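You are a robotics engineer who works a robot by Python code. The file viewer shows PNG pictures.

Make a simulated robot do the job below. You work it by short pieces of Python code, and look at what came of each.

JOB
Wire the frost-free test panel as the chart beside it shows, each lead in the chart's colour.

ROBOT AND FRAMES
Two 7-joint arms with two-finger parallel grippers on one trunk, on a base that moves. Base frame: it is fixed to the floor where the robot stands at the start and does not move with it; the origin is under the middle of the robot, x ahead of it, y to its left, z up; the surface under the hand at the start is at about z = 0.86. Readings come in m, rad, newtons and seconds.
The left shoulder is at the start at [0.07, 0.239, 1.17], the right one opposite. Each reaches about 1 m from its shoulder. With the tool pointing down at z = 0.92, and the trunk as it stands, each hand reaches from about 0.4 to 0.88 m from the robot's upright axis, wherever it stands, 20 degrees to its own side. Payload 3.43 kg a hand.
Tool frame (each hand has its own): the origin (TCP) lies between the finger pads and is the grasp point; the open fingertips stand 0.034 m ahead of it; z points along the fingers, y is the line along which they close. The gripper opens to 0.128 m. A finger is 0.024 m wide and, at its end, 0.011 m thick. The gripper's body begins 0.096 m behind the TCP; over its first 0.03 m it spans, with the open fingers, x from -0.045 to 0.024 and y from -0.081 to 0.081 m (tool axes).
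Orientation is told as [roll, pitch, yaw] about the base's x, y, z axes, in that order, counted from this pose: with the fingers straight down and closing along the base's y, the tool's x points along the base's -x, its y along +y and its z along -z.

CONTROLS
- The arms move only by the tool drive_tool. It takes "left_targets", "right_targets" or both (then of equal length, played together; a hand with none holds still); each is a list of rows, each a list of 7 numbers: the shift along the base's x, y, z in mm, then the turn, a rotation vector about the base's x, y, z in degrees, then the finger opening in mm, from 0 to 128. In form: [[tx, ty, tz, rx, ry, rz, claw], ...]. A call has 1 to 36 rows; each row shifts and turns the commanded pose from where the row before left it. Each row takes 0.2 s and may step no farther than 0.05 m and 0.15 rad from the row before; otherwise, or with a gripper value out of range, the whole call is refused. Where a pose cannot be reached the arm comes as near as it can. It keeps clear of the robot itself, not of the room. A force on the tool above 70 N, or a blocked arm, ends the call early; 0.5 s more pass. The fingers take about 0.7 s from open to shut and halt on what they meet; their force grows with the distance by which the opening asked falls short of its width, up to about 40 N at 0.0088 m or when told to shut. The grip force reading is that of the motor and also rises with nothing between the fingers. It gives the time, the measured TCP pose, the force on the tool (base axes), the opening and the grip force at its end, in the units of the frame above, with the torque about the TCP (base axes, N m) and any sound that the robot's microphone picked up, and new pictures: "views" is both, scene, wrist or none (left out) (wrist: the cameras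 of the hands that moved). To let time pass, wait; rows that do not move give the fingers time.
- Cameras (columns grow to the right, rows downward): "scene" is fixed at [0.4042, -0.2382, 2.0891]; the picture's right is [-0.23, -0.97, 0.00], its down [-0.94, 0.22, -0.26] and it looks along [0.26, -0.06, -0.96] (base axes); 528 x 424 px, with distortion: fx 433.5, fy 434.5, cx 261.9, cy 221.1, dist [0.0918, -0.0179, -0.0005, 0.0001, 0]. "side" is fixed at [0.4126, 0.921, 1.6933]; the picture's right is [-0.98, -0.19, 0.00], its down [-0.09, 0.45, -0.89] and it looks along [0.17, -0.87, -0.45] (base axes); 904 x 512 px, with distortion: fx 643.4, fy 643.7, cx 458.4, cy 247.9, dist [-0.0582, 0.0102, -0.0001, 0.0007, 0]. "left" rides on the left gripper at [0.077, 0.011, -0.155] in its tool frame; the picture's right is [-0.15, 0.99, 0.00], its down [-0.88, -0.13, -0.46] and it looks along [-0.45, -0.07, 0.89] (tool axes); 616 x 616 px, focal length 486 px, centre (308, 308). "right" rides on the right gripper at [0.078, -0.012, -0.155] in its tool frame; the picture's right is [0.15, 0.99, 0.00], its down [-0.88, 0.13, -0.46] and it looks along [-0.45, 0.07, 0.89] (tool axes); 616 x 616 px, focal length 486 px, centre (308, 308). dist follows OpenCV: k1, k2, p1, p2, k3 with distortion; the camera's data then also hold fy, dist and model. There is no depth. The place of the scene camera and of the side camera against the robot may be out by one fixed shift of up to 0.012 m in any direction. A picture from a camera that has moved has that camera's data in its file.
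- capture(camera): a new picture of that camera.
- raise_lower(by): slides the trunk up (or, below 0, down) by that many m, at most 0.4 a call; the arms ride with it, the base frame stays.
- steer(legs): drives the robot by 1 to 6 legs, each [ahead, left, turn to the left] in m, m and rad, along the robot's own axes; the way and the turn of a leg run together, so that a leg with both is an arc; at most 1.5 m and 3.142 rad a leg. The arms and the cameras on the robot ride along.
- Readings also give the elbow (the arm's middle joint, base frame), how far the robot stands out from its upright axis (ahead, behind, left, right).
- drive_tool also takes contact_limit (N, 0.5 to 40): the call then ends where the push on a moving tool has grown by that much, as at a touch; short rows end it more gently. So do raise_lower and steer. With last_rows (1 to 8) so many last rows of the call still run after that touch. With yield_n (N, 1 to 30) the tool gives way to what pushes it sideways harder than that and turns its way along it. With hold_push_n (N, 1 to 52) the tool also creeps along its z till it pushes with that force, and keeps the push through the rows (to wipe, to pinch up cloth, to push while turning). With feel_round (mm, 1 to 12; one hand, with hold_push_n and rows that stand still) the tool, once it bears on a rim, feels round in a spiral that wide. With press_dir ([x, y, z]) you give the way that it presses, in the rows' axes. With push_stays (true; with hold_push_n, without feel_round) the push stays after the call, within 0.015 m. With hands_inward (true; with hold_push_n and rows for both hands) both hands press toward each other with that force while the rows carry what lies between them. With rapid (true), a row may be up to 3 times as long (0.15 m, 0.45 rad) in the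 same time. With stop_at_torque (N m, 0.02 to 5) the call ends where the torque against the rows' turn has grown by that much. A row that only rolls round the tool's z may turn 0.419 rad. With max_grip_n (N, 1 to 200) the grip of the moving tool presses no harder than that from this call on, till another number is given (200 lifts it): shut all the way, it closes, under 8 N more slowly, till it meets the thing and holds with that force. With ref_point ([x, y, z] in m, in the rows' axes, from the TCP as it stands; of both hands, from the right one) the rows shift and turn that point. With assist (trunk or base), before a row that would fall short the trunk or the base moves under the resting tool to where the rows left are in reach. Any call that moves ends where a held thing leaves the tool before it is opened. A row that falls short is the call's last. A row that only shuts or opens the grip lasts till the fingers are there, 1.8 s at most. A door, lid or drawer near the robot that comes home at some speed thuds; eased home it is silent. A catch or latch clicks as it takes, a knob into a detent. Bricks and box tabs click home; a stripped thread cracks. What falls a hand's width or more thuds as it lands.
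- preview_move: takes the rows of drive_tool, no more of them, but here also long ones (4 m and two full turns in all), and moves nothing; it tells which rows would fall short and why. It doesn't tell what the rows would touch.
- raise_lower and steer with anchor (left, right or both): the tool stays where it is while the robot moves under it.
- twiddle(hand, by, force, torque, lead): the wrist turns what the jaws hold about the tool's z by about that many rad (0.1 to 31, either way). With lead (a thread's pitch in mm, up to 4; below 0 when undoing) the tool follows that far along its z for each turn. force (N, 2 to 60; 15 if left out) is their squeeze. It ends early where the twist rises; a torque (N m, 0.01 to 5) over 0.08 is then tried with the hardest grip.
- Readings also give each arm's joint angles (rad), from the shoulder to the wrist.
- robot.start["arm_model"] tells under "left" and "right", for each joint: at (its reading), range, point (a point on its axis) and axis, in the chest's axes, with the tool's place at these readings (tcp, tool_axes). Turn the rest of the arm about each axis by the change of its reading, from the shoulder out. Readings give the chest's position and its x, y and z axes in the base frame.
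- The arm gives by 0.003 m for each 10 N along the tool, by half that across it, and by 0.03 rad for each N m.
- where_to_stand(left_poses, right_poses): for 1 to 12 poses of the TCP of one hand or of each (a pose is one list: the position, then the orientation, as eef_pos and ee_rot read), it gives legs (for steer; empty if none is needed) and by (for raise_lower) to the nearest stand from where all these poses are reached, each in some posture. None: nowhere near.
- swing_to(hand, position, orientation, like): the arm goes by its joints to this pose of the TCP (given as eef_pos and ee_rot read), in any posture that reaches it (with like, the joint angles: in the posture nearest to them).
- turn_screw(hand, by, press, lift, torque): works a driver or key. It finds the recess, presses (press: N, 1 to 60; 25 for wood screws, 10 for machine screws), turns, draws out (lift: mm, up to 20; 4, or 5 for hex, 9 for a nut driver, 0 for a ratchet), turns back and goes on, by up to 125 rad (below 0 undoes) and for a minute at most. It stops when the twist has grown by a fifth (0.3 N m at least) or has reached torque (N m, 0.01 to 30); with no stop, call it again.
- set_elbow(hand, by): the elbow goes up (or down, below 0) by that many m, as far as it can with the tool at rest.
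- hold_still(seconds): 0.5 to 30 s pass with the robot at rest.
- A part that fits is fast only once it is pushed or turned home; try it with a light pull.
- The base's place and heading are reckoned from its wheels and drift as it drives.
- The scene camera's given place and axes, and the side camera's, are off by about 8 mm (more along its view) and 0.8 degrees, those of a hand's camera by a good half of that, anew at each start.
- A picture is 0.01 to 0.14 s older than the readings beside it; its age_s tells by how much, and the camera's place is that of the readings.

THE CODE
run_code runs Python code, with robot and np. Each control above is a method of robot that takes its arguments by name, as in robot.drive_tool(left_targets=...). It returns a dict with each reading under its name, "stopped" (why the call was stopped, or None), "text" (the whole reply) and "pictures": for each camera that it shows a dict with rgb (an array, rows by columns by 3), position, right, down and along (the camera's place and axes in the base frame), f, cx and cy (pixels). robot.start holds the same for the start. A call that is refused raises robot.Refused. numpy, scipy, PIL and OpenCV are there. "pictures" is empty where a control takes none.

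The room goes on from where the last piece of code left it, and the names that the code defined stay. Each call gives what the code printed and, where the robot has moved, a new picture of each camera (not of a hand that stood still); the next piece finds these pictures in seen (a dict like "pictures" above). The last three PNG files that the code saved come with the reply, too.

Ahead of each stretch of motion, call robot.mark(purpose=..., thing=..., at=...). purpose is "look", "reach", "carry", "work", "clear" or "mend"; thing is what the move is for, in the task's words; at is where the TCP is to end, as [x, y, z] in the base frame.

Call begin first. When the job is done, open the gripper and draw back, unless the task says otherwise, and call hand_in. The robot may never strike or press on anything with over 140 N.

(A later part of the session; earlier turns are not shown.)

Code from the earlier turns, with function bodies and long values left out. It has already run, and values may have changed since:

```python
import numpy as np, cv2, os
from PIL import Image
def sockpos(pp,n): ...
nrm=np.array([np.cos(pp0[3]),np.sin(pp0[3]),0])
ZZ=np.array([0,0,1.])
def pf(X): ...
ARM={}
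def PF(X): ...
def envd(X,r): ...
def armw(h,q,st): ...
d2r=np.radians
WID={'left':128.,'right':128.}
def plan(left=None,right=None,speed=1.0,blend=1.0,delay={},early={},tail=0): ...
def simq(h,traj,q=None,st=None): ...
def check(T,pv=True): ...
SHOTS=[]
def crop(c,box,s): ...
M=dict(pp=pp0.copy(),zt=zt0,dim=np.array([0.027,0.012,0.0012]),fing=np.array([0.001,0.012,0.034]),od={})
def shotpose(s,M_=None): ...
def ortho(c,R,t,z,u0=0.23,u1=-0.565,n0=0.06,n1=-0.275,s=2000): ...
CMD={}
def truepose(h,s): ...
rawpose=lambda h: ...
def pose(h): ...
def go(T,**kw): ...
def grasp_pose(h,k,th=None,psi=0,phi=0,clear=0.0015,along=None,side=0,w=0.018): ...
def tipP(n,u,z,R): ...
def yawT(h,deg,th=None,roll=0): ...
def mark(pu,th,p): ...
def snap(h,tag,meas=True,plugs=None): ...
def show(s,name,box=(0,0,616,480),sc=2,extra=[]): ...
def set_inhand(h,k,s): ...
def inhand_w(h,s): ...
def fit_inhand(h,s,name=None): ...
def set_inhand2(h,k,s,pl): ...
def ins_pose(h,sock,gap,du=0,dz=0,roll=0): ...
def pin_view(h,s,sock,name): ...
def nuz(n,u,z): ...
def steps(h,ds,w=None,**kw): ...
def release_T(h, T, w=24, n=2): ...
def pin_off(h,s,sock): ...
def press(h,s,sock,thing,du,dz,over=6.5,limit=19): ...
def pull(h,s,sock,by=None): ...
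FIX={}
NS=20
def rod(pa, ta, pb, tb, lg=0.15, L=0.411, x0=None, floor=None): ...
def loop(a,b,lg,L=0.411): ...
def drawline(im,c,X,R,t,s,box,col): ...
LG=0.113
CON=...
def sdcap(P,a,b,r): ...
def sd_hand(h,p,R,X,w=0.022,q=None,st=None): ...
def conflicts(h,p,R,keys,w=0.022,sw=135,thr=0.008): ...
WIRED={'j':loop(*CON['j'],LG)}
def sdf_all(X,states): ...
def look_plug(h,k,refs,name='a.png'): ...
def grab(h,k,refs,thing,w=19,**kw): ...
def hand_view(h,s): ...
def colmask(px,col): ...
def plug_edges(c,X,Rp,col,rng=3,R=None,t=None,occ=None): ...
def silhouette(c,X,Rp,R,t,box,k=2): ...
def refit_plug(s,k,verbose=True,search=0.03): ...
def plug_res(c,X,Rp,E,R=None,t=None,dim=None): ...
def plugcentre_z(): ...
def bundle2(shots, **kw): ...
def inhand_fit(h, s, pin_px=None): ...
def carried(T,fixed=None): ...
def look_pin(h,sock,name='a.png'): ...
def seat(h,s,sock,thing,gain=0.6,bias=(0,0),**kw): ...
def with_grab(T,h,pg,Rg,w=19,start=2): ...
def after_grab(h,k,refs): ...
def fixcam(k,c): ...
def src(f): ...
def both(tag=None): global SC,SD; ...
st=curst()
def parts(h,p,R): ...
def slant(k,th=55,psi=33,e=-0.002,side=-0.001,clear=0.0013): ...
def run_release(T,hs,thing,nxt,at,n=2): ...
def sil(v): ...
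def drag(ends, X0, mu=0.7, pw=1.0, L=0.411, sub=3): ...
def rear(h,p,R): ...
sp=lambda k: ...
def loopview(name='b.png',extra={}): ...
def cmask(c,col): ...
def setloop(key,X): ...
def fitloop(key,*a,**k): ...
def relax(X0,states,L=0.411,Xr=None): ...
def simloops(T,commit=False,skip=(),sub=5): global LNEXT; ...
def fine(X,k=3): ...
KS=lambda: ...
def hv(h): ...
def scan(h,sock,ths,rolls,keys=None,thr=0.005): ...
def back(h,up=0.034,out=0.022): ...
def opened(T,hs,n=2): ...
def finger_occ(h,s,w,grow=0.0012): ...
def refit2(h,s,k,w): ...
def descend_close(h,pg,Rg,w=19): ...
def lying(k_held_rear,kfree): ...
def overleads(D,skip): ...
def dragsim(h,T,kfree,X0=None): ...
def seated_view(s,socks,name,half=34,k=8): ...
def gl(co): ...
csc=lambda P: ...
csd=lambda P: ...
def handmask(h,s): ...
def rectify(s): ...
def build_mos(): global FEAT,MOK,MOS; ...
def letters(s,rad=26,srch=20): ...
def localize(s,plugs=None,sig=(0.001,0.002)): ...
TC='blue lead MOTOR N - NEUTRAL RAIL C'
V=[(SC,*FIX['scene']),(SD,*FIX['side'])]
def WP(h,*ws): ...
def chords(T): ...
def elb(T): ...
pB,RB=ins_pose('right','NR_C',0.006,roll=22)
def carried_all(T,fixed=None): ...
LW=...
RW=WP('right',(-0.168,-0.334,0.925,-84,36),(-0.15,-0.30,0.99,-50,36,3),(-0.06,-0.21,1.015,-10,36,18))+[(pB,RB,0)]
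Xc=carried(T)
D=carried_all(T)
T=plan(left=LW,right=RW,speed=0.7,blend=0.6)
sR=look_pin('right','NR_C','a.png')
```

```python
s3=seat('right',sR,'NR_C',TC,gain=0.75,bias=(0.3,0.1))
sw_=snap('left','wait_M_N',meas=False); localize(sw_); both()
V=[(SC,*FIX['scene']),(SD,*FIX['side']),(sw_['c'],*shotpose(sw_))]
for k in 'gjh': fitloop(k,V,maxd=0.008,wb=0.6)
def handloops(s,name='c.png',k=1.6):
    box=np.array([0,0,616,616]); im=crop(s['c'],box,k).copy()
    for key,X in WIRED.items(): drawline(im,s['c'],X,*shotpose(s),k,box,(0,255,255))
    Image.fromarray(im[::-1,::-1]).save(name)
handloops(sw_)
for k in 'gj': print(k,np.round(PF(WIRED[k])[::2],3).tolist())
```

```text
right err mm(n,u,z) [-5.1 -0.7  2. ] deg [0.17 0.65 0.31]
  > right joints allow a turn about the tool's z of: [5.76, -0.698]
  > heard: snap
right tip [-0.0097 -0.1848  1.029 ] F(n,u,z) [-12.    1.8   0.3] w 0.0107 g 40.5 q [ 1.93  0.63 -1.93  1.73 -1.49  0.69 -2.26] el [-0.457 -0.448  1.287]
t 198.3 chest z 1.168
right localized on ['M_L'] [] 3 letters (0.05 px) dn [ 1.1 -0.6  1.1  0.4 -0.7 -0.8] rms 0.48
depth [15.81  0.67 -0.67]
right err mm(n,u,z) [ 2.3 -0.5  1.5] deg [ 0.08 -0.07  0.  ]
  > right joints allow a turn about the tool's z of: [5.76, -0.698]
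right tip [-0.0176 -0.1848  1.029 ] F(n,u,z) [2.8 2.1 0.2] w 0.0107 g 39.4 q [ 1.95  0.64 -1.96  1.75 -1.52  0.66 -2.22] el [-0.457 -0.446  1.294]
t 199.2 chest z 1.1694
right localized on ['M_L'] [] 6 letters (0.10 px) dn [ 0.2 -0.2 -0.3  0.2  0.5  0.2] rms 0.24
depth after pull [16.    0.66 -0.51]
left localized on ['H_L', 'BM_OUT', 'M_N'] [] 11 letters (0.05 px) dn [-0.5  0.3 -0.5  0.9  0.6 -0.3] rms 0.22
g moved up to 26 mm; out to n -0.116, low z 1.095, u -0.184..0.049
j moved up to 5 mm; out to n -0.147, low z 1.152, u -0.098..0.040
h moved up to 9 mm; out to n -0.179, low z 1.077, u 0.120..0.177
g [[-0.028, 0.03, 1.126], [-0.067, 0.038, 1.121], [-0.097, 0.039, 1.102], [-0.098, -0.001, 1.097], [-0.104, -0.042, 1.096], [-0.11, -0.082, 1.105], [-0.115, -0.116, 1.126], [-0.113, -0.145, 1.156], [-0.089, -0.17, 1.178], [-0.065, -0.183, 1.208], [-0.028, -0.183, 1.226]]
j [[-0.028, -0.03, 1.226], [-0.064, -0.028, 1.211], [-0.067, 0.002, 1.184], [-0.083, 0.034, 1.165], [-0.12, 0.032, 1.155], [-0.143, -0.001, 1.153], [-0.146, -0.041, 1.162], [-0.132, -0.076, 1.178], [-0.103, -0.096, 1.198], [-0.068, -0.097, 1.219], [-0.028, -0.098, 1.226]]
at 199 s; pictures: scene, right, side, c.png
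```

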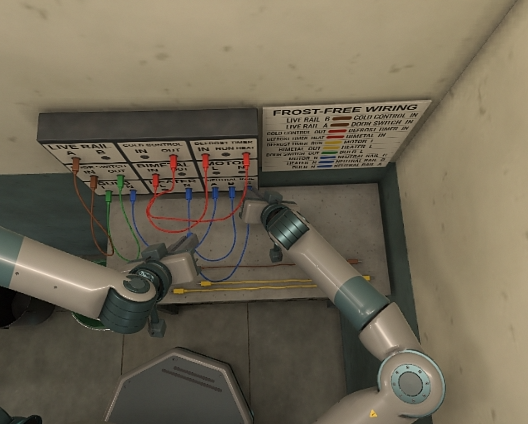

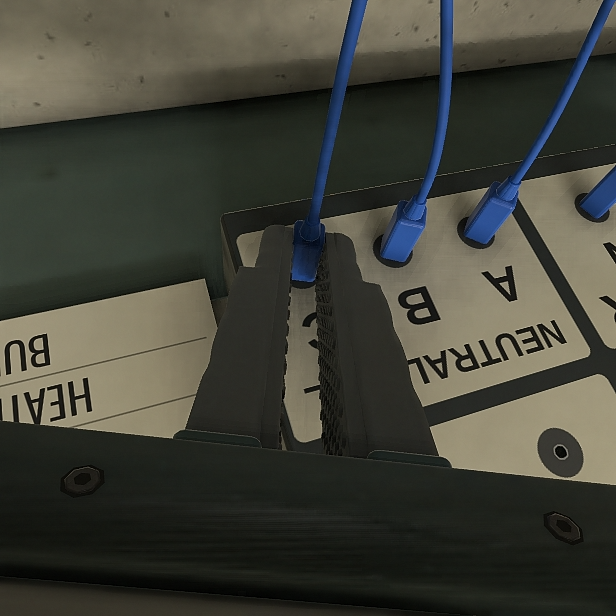

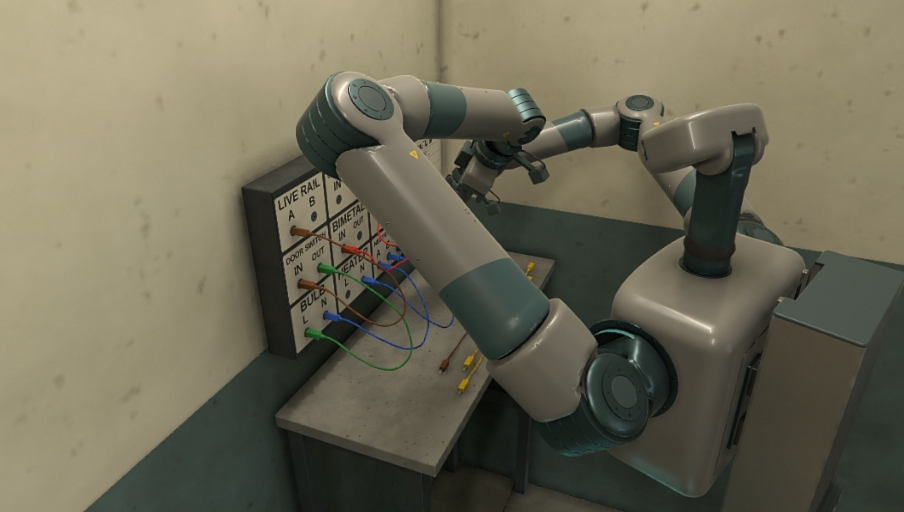

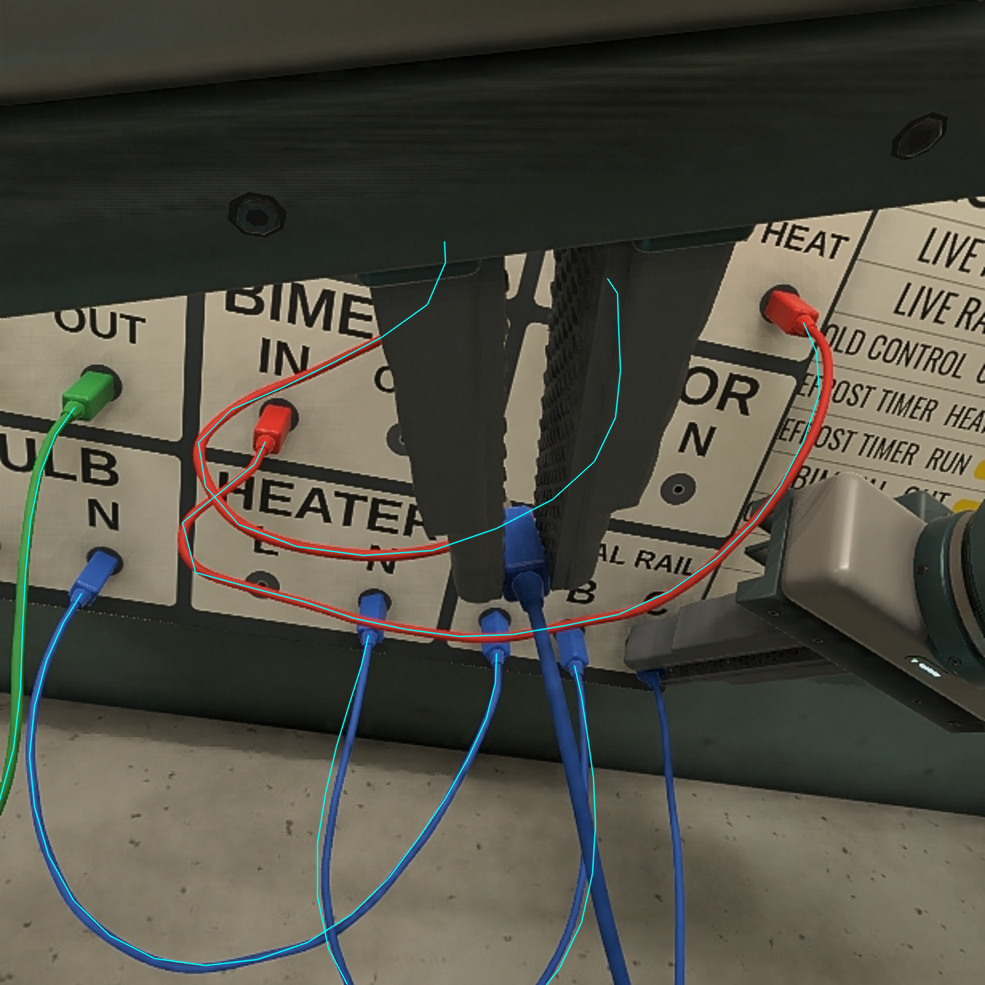

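```python
WID['right']=21
for roll,wps in ((-20,[(-0.155,-0.125,1.20,2,32,-6),(-0.075,-0.142,1.19,0,32,-6),(-0.044,-0.16,1.145,0,32,-17)]),(-15,[(-0.155,-0.13,1.205,2,32,-2),(-0.07,-0.142,1.195,0,32,-2),(-0.042,-0.158,1.15,0,32,-12)]),(-26,[(-0.155,-0.135,1.21,2,32,-8),(-0.07,-0.148,1.2,0,32,-10),(-0.042,-0.165,1.15,0,32,-22)])):
    pA,RA=ins_pose('left','M_N',0.006,roll=roll); LW=WP('left',*wps)+[(pA,RA,0)]
    RW=[back('right',0.02,0.03)]+WP('right',(-0.085,-0.27,1.04,-22,37,8,22),(-0.14,-0.42,1.02,-60,38,0,22))
    T=opened(plan(left=LW,right=RW,speed=0.7,delay={'left':2},blend=0.7),ARM); print('--',roll); check(T,False); simloops(T); print(elb(T))
```

```text
-- -20
left rows 17 {'h_panel': 41} jointmargin 0.47 (j4) qend [ 2.11  0.16 -1.84  1.6  -1.68  1.2  -1.19]
right rows 17 {'h_panel': 25, 'a_rwall': 43} jointmargin 0.32 (j3) qend [ 2.16  0.65 -2.24  1.89 -1.88  1.34 -1.23]
arm-arm min 24 mm at row 9; tips apart max 0.290
 loop j min gap 12 mm, max push 0 mm, end [0. 0. 0.] 
 loop g min gap 3 mm, max push 0 mm, end [0. 0. 0.] 
[55, 55, 55, 50, 42, 43, 45, 48, 51, 54, 54, 54, 55, 56, 56, 57, 58, 58]
-- -15
left rows 17 {'h_panel': 41} jointmargin 0.43 (j2) qend [ 2.12  0.11 -1.85  1.54 -1.62  1.26 -1.26]
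right rows 17 {'h_panel': 25, 'a_rwall': 43} jointmargin 0.32 (j3) qend [ 2.16  0.65 -2.24  1.89 -1.88  1.34 -1.23]
arm-arm min 18 mm at row 9; tips apart max 0.290
 loop j min gap 17 mm, max push 0 mm, end [0. 0. 0.] 
 loop g min gap 1 mm, max push 1 mm, end [-0. -2.  0.] 16:l.fing/0 17:l.fing/1
[55, 55, 55, 50, 42, 43, 45, 48, 51, 54, 54, 54, 55, 56, 56, 57, 58, 58]
-- -26
left rows 17 {'h_panel': 41} jointmargin 0.47 (j4) qend [ 2.1   0.22 -1.84  1.68 -1.76  1.13 -1.09]
right rows 17 {'h_panel': 25, 'a_rwall': 43} jointmargin 0.32 (j3) qend [ 2.16  0.65 -2.24  1.89 -1.88  1.34 -1.23]
arm-arm min 29 mm at row 9; tips apart max 0.290
 loop j min gap 6 mm, max push 0 mm, end [0. 0. 0.] 
 loop g min gap 3 mm, max push 0 mm, end [0. 0. 0.] 
[55, 55, 55, 50, 42, 43, 45, 48, 51, 54, 54, 54, 55, 56, 56, 57, 58, 58]
at 199 s; pictures: none, as the robot has not moved
```

```python
pA,RA=ins_pose('left','M_N',0.006,roll=-22)
LW=WP('left',(-0.155,-0.128,1.205,2,32,-7),(-0.073,-0.144,1.195,0,32,-7),(-0.043,-0.162,1.147,0,32,-19))+[(pA,RA,0)]
pgR,RgR=grasp_pose('right','yel2_R',d2r(38),3); phR=pgR+nuz(0,0,0.02)
RW=[back('right',0.02,0.03)]+WP('right',(-0.085,-0.27,1.04,-22,37,8,22),(-0.15,-0.40,1.0,-62,38,0,22),(-0.225,-0.425,0.93,-83,38,0,22))+[(phR,RgR,22)]
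T=opened(plan(left=LW,right=RW,speed=0.8,delay={'left':4},blend=0.7),ARM); check(T); simloops(T); print(elb(T))
D=[rod(*rear('left',*x[:2]),sockpos(M['pp'],'NR_C')-0.028*nrm,-nrm,LG) for x in T['left']]
print([int(min(v.min() for v in sd_hand('right',*x[:2],fine(X)[:-6]).values())*1000) for x,X in zip(T['right'],D)])
```

```text
left rows 21 {'h_panel': 41} jointmargin 0.47 (j4) qend [ 2.11  0.18 -1.84  1.63 -1.7   1.18 -1.15]
right rows 21 {'h_panel': 25, 'h_table': 48, 'a_rwall': 43} jointmargin 0.24 (j3) qend [ 1.96  0.62 -2.32  1.98 -1.91  1.5  -0.61]
arm-arm min 39 mm at row 11; tips apart max 0.400
preview: every row is in reach
 loop j min gap 10 mm, max push 0 mm, end [0. 0. 0.] 
 loop g min gap 5 mm, max push 0 mm, end [0. 0. 0.] 
[55, 55, 55, 49, 42, 43, 46, 49, 53, 55, 56, 58, 59, 61, 62, 63, 62, 59, 55, 53, 54, 54]
[35, 35, 35, 31, 24, 25, 32, 45, 62, 80, 76, 69, 67, 69, 70, 69, 67, 64, 63, 59, 58, 58]
at 199 s; pictures: scene, side
```

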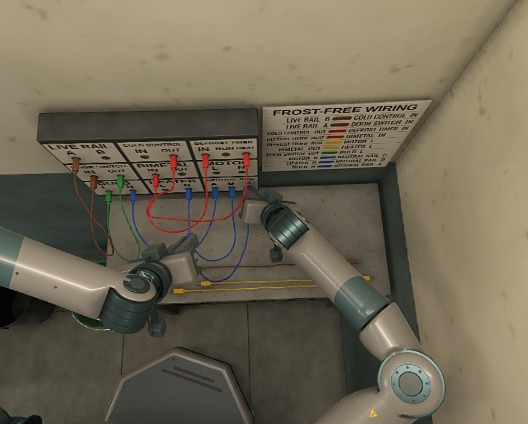

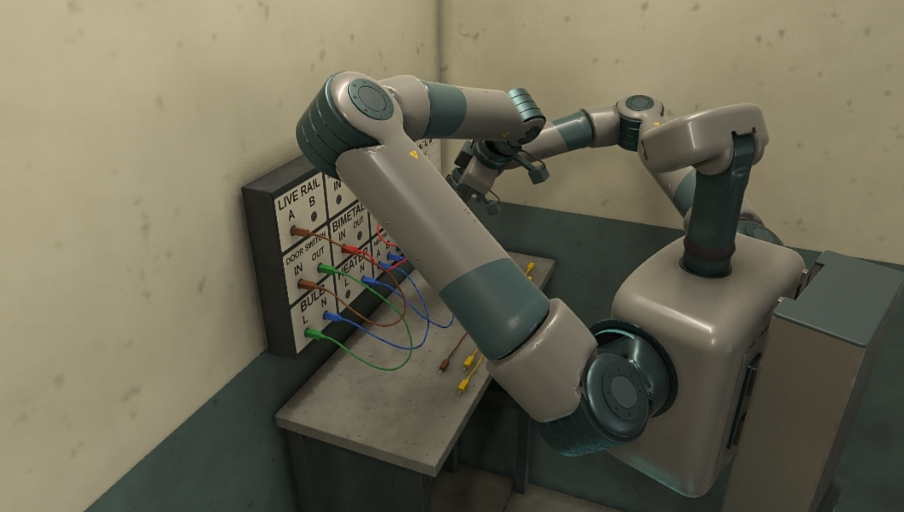

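```python
r=run_release(T,['right'],TC,('carry',TC),pA)
sL=look_pin('left','M_N','a.png'); sR=look_plug('right','yel2_R',['brown1_R','yel1_R'],'b.png')
```

```text
right err mm(n,u,z) [-1.3 -1.5  1.9] deg [ 0.23  0.6  -0.03]
  > right joints allow a turn about the tool's z of: [5.76, -0.698]
right tip [-0.0153 -0.1842  1.0286] F(n,u,z) [-0.3  0.8  0.2] w 0.0208 g 0.1 q [ 1.95  0.64 -1.95  1.75 -1.5   0.67 -2.24] el [-0.461 -0.446  1.29 ]
t 200.0 chest z 1.1687
left err mm(n,u,z) [-0.3 -1.  -1.2] deg [ 0.12  0.21 -0.24]
right err mm(n,u,z) [-1.5  0.1  1.1] deg [ 0.54  0.01 -0.14]
  > left joints allow a turn about the tool's z of: [1.745, -4.189]
  > right joints allow a turn about the tool's z of: [3.84, -2.443]
left tip [-0.0339 -0.1703  1.126 ] F(n,u,z) [-0.1  0.1  0.2] w 0.0106 g 40.2 q [ 2.11  0.19 -1.83  1.64 -1.7   1.18 -1.15] el [-0.166  0.255  1.38 ]
right tip [-0.2382 -0.4211  0.8876] F(n,u,z) [0.2 0.7 0.2] w 0.0216 g 0.1 q [ 1.89  0.68 -2.19  2.   -1.94  1.61 -0.65] el [-0.467 -0.468  1.256]
t 204.4 chest z 1.1675
left localized on ['M_L'] [] 12 letters (0.04 px) dn [ 0.5  0.7 -0.6  0.9 -0.3  0.5] rms 0.24
left front edge off 1.52 px -> along 0.54 up 0.41 mm
left pin tip - socket (n,u,z) mm [-6.01 -0.41 -1.94] axis yaw,pitch deg [-0.3 -0.1] box [270 240 330 330]
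right localized on [] ['brown1_R', 'yel1_R'] 0 letters (0.00 px) dn [-0.4 -1.8 -0.4 -0.   0.2 -0.4] rms 0.83
yel2_R moved n,u mm [ 0.1 -0. ] yaw to table 0.6 pts 60 rms 0.42 at [-0.2381 -0.4213]
at 204 s; pictures: scene, right, left, side, a.png, b.png
```

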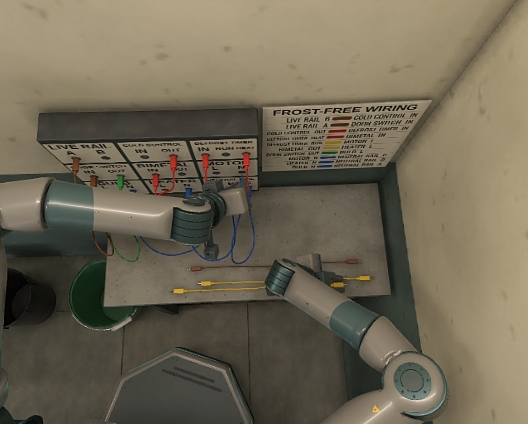

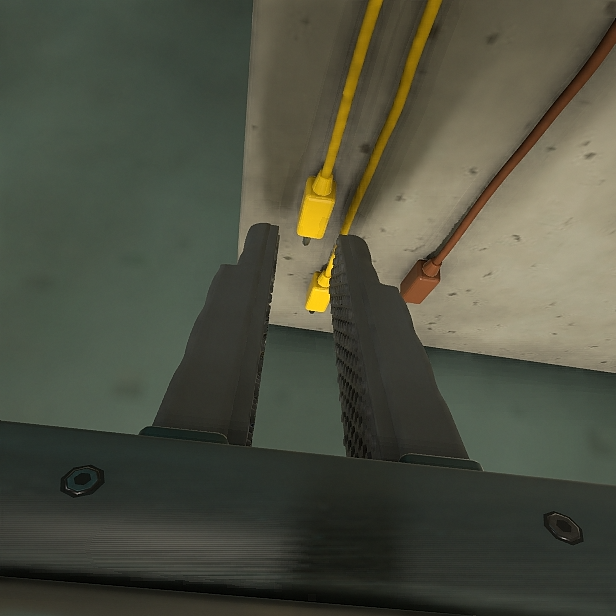

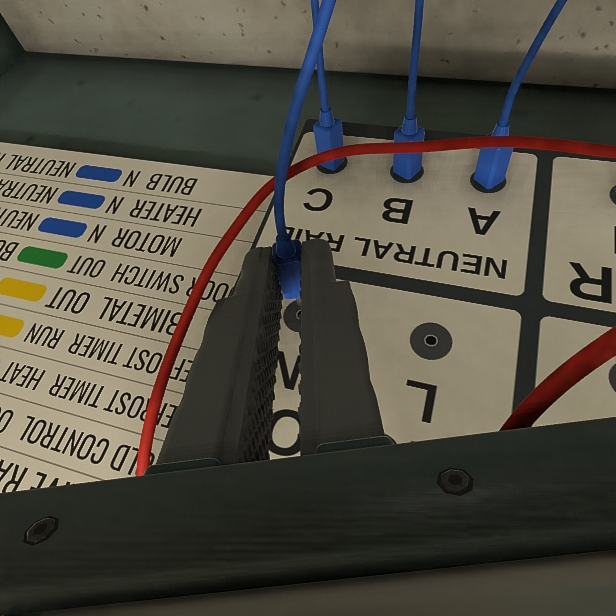

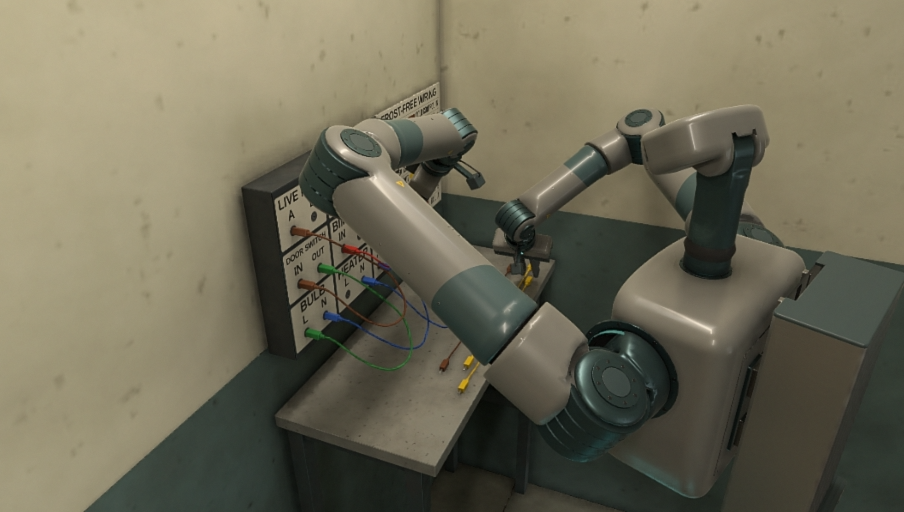

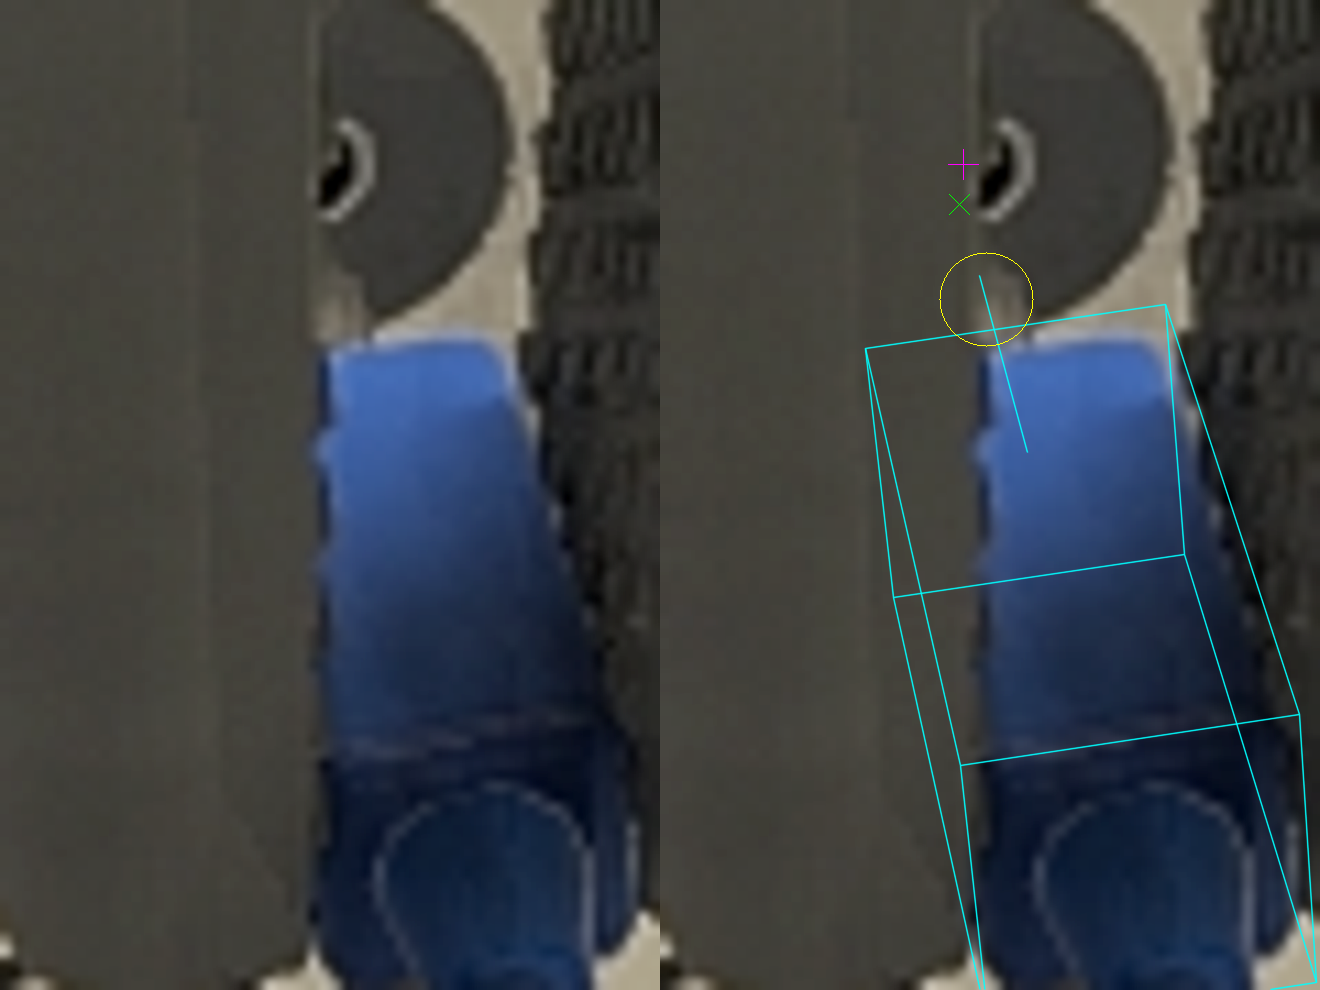

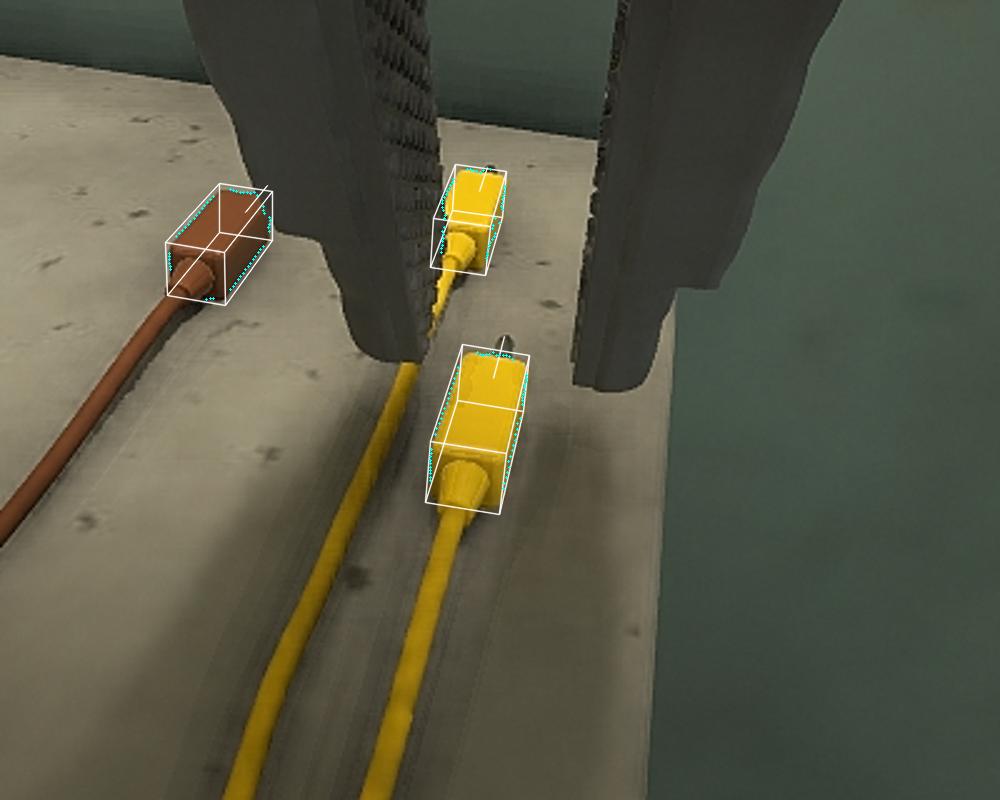

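```python
s3=seat('left',sL,'M_N',TC,gain=0.75,bias=(0.1,0.4))
```

```text
left err mm(n,u,z) [-6.7 -1.1  2. ] deg [ 0.46  0.81 -0.11]
  > left joints allow a turn about the tool's z of: [1.745, -4.712]
  > heard: snap
left tip [-0.0079 -0.1702  1.1258] F(n,u,z) [-15.3   1.9   0. ] w 0.0106 g 39.4 q [ 2.09  0.19 -1.83  1.57 -1.67  1.18 -1.23] el [-0.164  0.253  1.372]
t 206.9 chest z 1.1662
left localized on ['M_L'] [] 10 letters (0.08 px) dn [-0.4  0.9  0.4  0.1  0.3  0.5] rms 0.27
depth [12.87  0.17  0.71]
left err mm(n,u,z) [ 2.3 -0.   2. ] deg [-0.12 -0.12  0.36]
  > left joints allow a turn about the tool's z of: [1.745, -4.712]
left tip [-0.0172 -0.1702  1.1258] F(n,u,z) [ 1.6 -1.   2.2] w 0.0106 g 39.6 q [ 2.1   0.2  -1.83  1.6  -1.7   1.18 -1.2 ] el [-0.164  0.255  1.376]
t 207.8 chest z 1.1671
left localized on ['M_L'] [] 9 letters (0.07 px) dn [ 0.   0.4  0.4 -0.4 -0.3  0.6] rms 0.19
depth after pull [12.86  0.23  0.74]
at 208 s; pictures: scene, left, side
```

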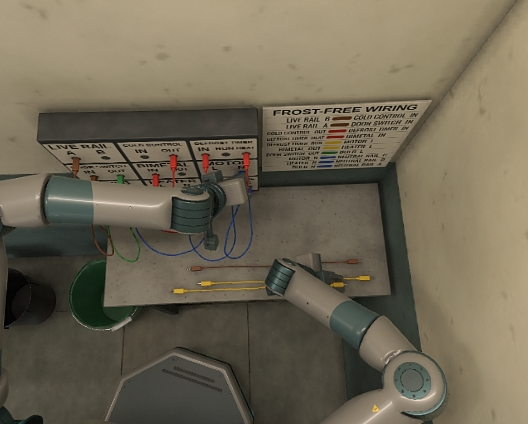

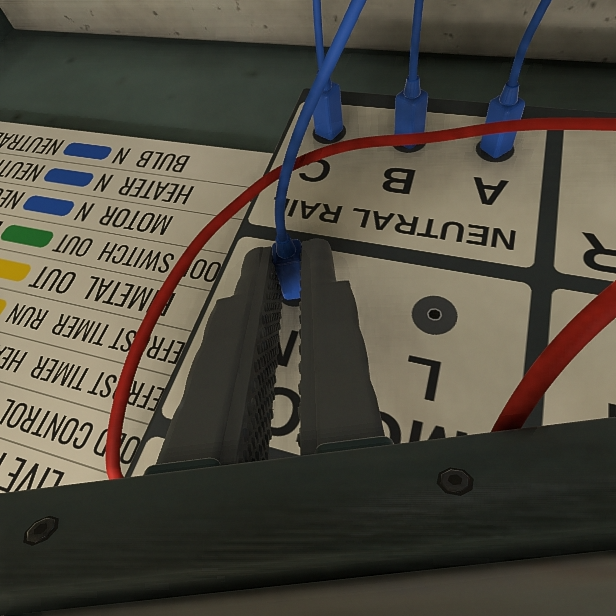

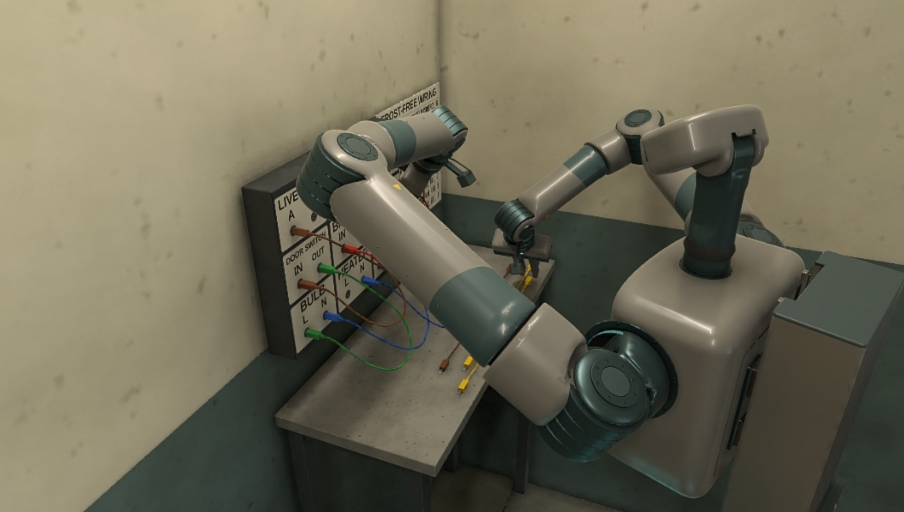

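```python
setloop('c',loop(*CON['c'],LG))
s_=SHOTS[-1]; both(); V=[(SC,*FIX['scene']),(SD,*FIX['side']),(s_['c'],*shotpose(s_))]
fitloop('g',V,maxd=0.01,wb=0.6); fitloop('c',V,maxd=0.008)
for k in 'gc': print(k,np.round(PF(WIRED[k])[::2],3).tolist())
scan('left','H_L',(32,42,52),(-30,-15,0,20,40)); scan('right','BM_OUT',(30,38),(-15,0,15,30)); scan('left','BM_OUT',(30,),(-15,0,15))
loopview('b.png')
```

```text
g moved up to 21 mm; out to n -0.111, low z 1.098, u -0.185..0.049
c moved up to 16 mm; out to n -0.188, low z 0.982, u -0.186..-0.149
g [[-0.028, 0.03, 1.126], [-0.067, 0.038, 1.126], [-0.098, 0.04, 1.108], [-0.091, 0.001, 1.1], [-0.088, -0.04, 1.1], [-0.09, -0.079, 1.113], [-0.101, -0.112, 1.135], [-0.111, -0.141, 1.161], [-0.091, -0.169, 1.182], [-0.065, -0.183, 1.211], [-0.028, -0.183, 1.226]]
c [[-0.028, -0.17, 1.126], [-0.068, -0.163, 1.122], [-0.106, -0.151, 1.114], [-0.144, -0.149, 1.099], [-0.175, -0.152, 1.072], [-0.188, -0.157, 1.034], [-0.175, -0.164, 0.997], [-0.141, -0.179, 0.982], [-0.102, -0.186, 0.992], [-0.067, -0.185, 1.013], [-0.028, -0.183, 1.026]]
H_L l 32 -30 [0.34] j:body-1 e:fing-2 h:wrist-21
H_L l 32 -15 [0.44] j:body-23 g:fing-9
H_L l 32 0 [0.57] j:body-22 g:fing-9
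H_L l 32 20 [0.46] j:body-9 g:body1
H_L l 32 40 [0.32] j:wrist-19 g:body-19
H_L l 42 -30 [0.25] j:body-1 e:fing0 h:wrist-17
H_L l 42 -15 [0.35] j:body-19 g:fing-11
H_L l 42 0 [0.46] j:body-16 g:fing-10
H_L l 42 20 [0.43] j:wrist-23 g:fing-9
H_L l 42 40 [0.3] j:wrist-6 g:fing-10
H_L l 52 -30 [0.2] j:body2 e:body0 h:wrist-6
H_L l 52 -15 [0.28] j:body-8 g:fing-1
H_L l 52 0 [0.37] j:box-12 g:fing0
H_L l 52 20 [0.39] j:wrist-4 g:fing-1
H_L l 52 40 [0.29] j:body-5 g:fing0
BM_OUT r 30 -15 [0.49 0.3 ] j:fing-7
BM_OUT r 30 0 [0.61 0.26] j:fing-11
BM_OUT r 30 15 [0.72 0.22] j:fing-1
BM_OUT r 30 30 [0.83 0.18] j:fing-3
BM_OUT r 38 -15 [0.54 0.28] j:fing-11
BM_OUT r 38 0 [0.65 0.24] j:fing-8
BM_OUT r 38 15 [0.75 0.2 ] j:fing0
BM_OUT r 38 30 [0.73 0.17] j:fing-3
BM_OUT l 30 -15 [0.68] j:fing-7
BM_OUT l 30 0 [0.59] j:fing-11
BM_OUT l 30 15 [0.49] j:fing-1
at 208 s; pictures: b.png
```

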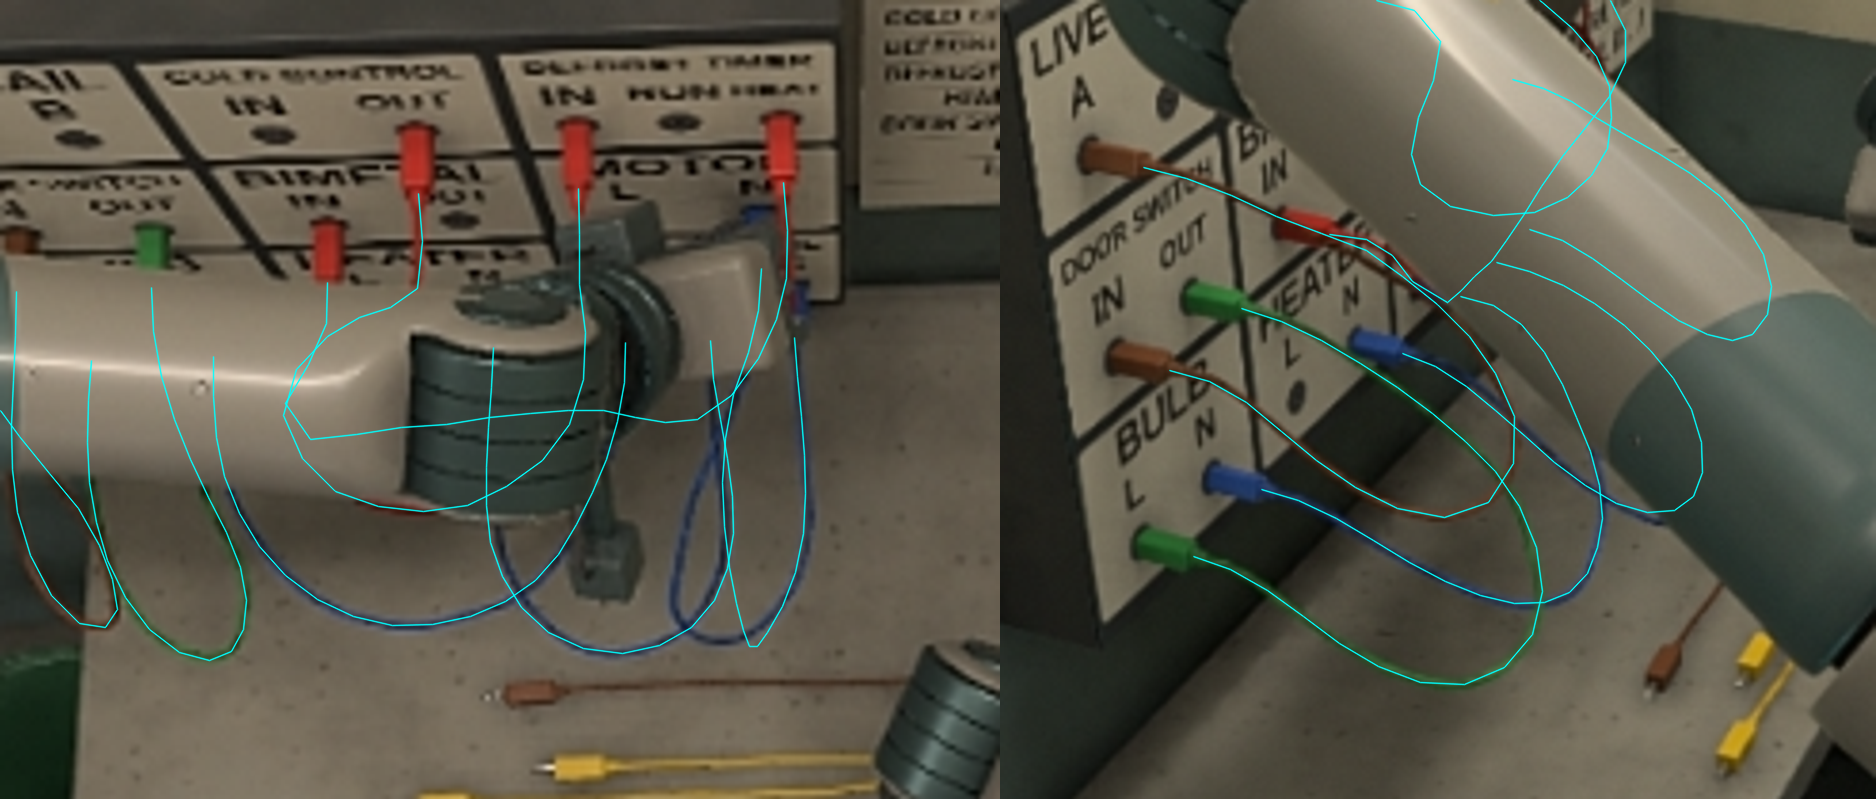

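```python
fitloop('c',V,[(*V[0],csc([(740,390),(700,480),(675,570),(680,625),(720,642),(770,625),(805,560),(808,480)]))],its=6,maxd=0.005); print(np.round(PF(WIRED['c'])[::2],3).tolist())
WID['left']=22
sR=look_plug('right','yel2_R',['brown1_R','yel1_R'],None)
pgR,RgR=grasp_pose('right','yel2_R',d2r(38),2,0,0.0026,None,-0.0005)
LW=[back('left',0.04,0.024)]+WP('left',(-0.085,-0.135,1.21,0,32,-10,22),(-0.18,-0.07,1.235,12,30,-4,22),(-0.225,0.025,1.16,42,30,0,24),(-0.235,0.055,1.02,60,38,0,26))
T=opened(plan(left=LW,blend=0.7),['left']); T=with_grab(T,'right',pgR,RgR,18,start=2); check(T); simloops(T)
```

```text
c moved up to 29 mm; out to n -0.186, low z 0.992, u -0.188..-0.123
[[-0.028, -0.17, 1.126], [-0.068, -0.165, 1.119], [-0.104, -0.147, 1.108], [-0.139, -0.132, 1.094], [-0.171, -0.123, 1.07], [-0.186, -0.134, 1.034], [-0.176, -0.159, 1.003], [-0.145, -0.182, 0.992], [-0.106, -0.188, 1.001], [-0.068, -0.185, 1.017], [-0.028, -0.183, 1.026]]
right localized on [] ['brown1_R', 'yel1_R'] 0 letters (0.00 px) dn [ 0.1 -1.2 -0.1  0.1 -0.7 -0.4] rms 0.73
yel2_R moved n,u mm [-0.1  0.2] yaw to table 0.6 pts 60 rms 0.43 at [-0.2382 -0.4211]
left rows 16 {'h_panel': 24} jointmargin 0.33 (j6) qend [ 2.28 -0.05 -2.09  1.98 -1.05  1.54 -0.09]
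right rows 16 {'h_table': 29, 'a_rwall': 37} jointmargin 0.36 (j3) qend [ 1.84  0.67 -2.2   1.98 -1.97  1.59 -0.63]
arm-arm min 104 mm at row 16; tips apart max 0.524
preview: every row is in reach
 loop j min gap 3 mm, max push 0 mm, end [0. 0. 0.] 
 loop g min gap 7 mm, max push 0 mm, end [0. 0. 0.]
at 208 s; pictures: scene, side
```

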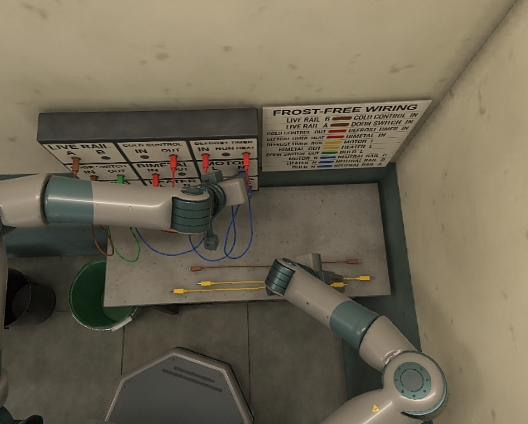

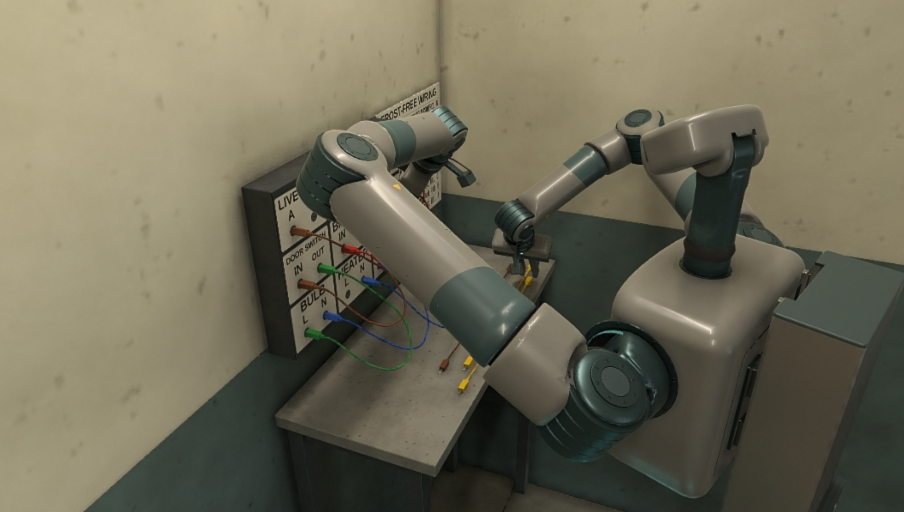

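```python
TD='yellow lead BIMETAL OUT - HEATER L'
r=run_release(T,['left'],TC,('reach',TD),pgR)
g=after_grab('right','yel2_R',['brown1_R','yel1_R']); Image.fromarray(hand_view('right',g)).save('a.png')
both(); loopview('b.png')
```

```text
left err mm(n,u,z) [-0.6  0.1  1.3] deg [0.05 0.03 0.  ]
  > left joints allow a turn about the tool's z of: [1.745, -4.712]
left tip [-0.0167 -0.17    1.1267] F(n,u,z) [ 0.1 -0.1  0.2] w 0.0216 g 0.0 q [ 2.1   0.2  -1.83  1.6  -1.7   1.18 -1.19] el [-0.167  0.257  1.376]
t 208.6 chest z 1.1671
left err mm(n,u,z) [-0.5 -1.  -0.8] deg [-0.06  0.3   0.1 ]
right err mm(n,u,z) [-1.   0.2  0.2] deg [-0.02  0.19  0.04]
  > left joints allow a turn about the tool's z of: [3.142, -1.571]
  > right joints allow a turn about the tool's z of: [3.84, -2.443]
left tip [-0.235  0.055  1.02 ] F(n,u,z) [ 0.1 -0.7  0.5] w 0.0257 g 0.0 q [ 2.29 -0.06 -2.09  1.99 -1.04  1.53 -0.09] el [-0.242  0.173  1.434]
right tip [-0.2387 -0.421   0.8687] F(n,u,z) [-0.1  0.7  4.1] w 0.0108 g 40.1 q [ 1.84  0.67 -2.2   1.99 -1.97  1.6  -0.62] el [-0.462 -0.464  1.245]
t 212.0 chest z 1.1682
right localized on [] ['brown1_R', 'yel1_R'] 0 letters (0.00 px) dn [-0.7  0.1 -0.6  1.2 -0.5 -1.2] rms 0.52
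in hand right [0.0026 0.     0.0372] 37.90082462184798
right front edge off 1.02 px -> along 0.33 up 0.29 mm
at 212 s; pictures: scene, right, left, side, a.png, b.png
```

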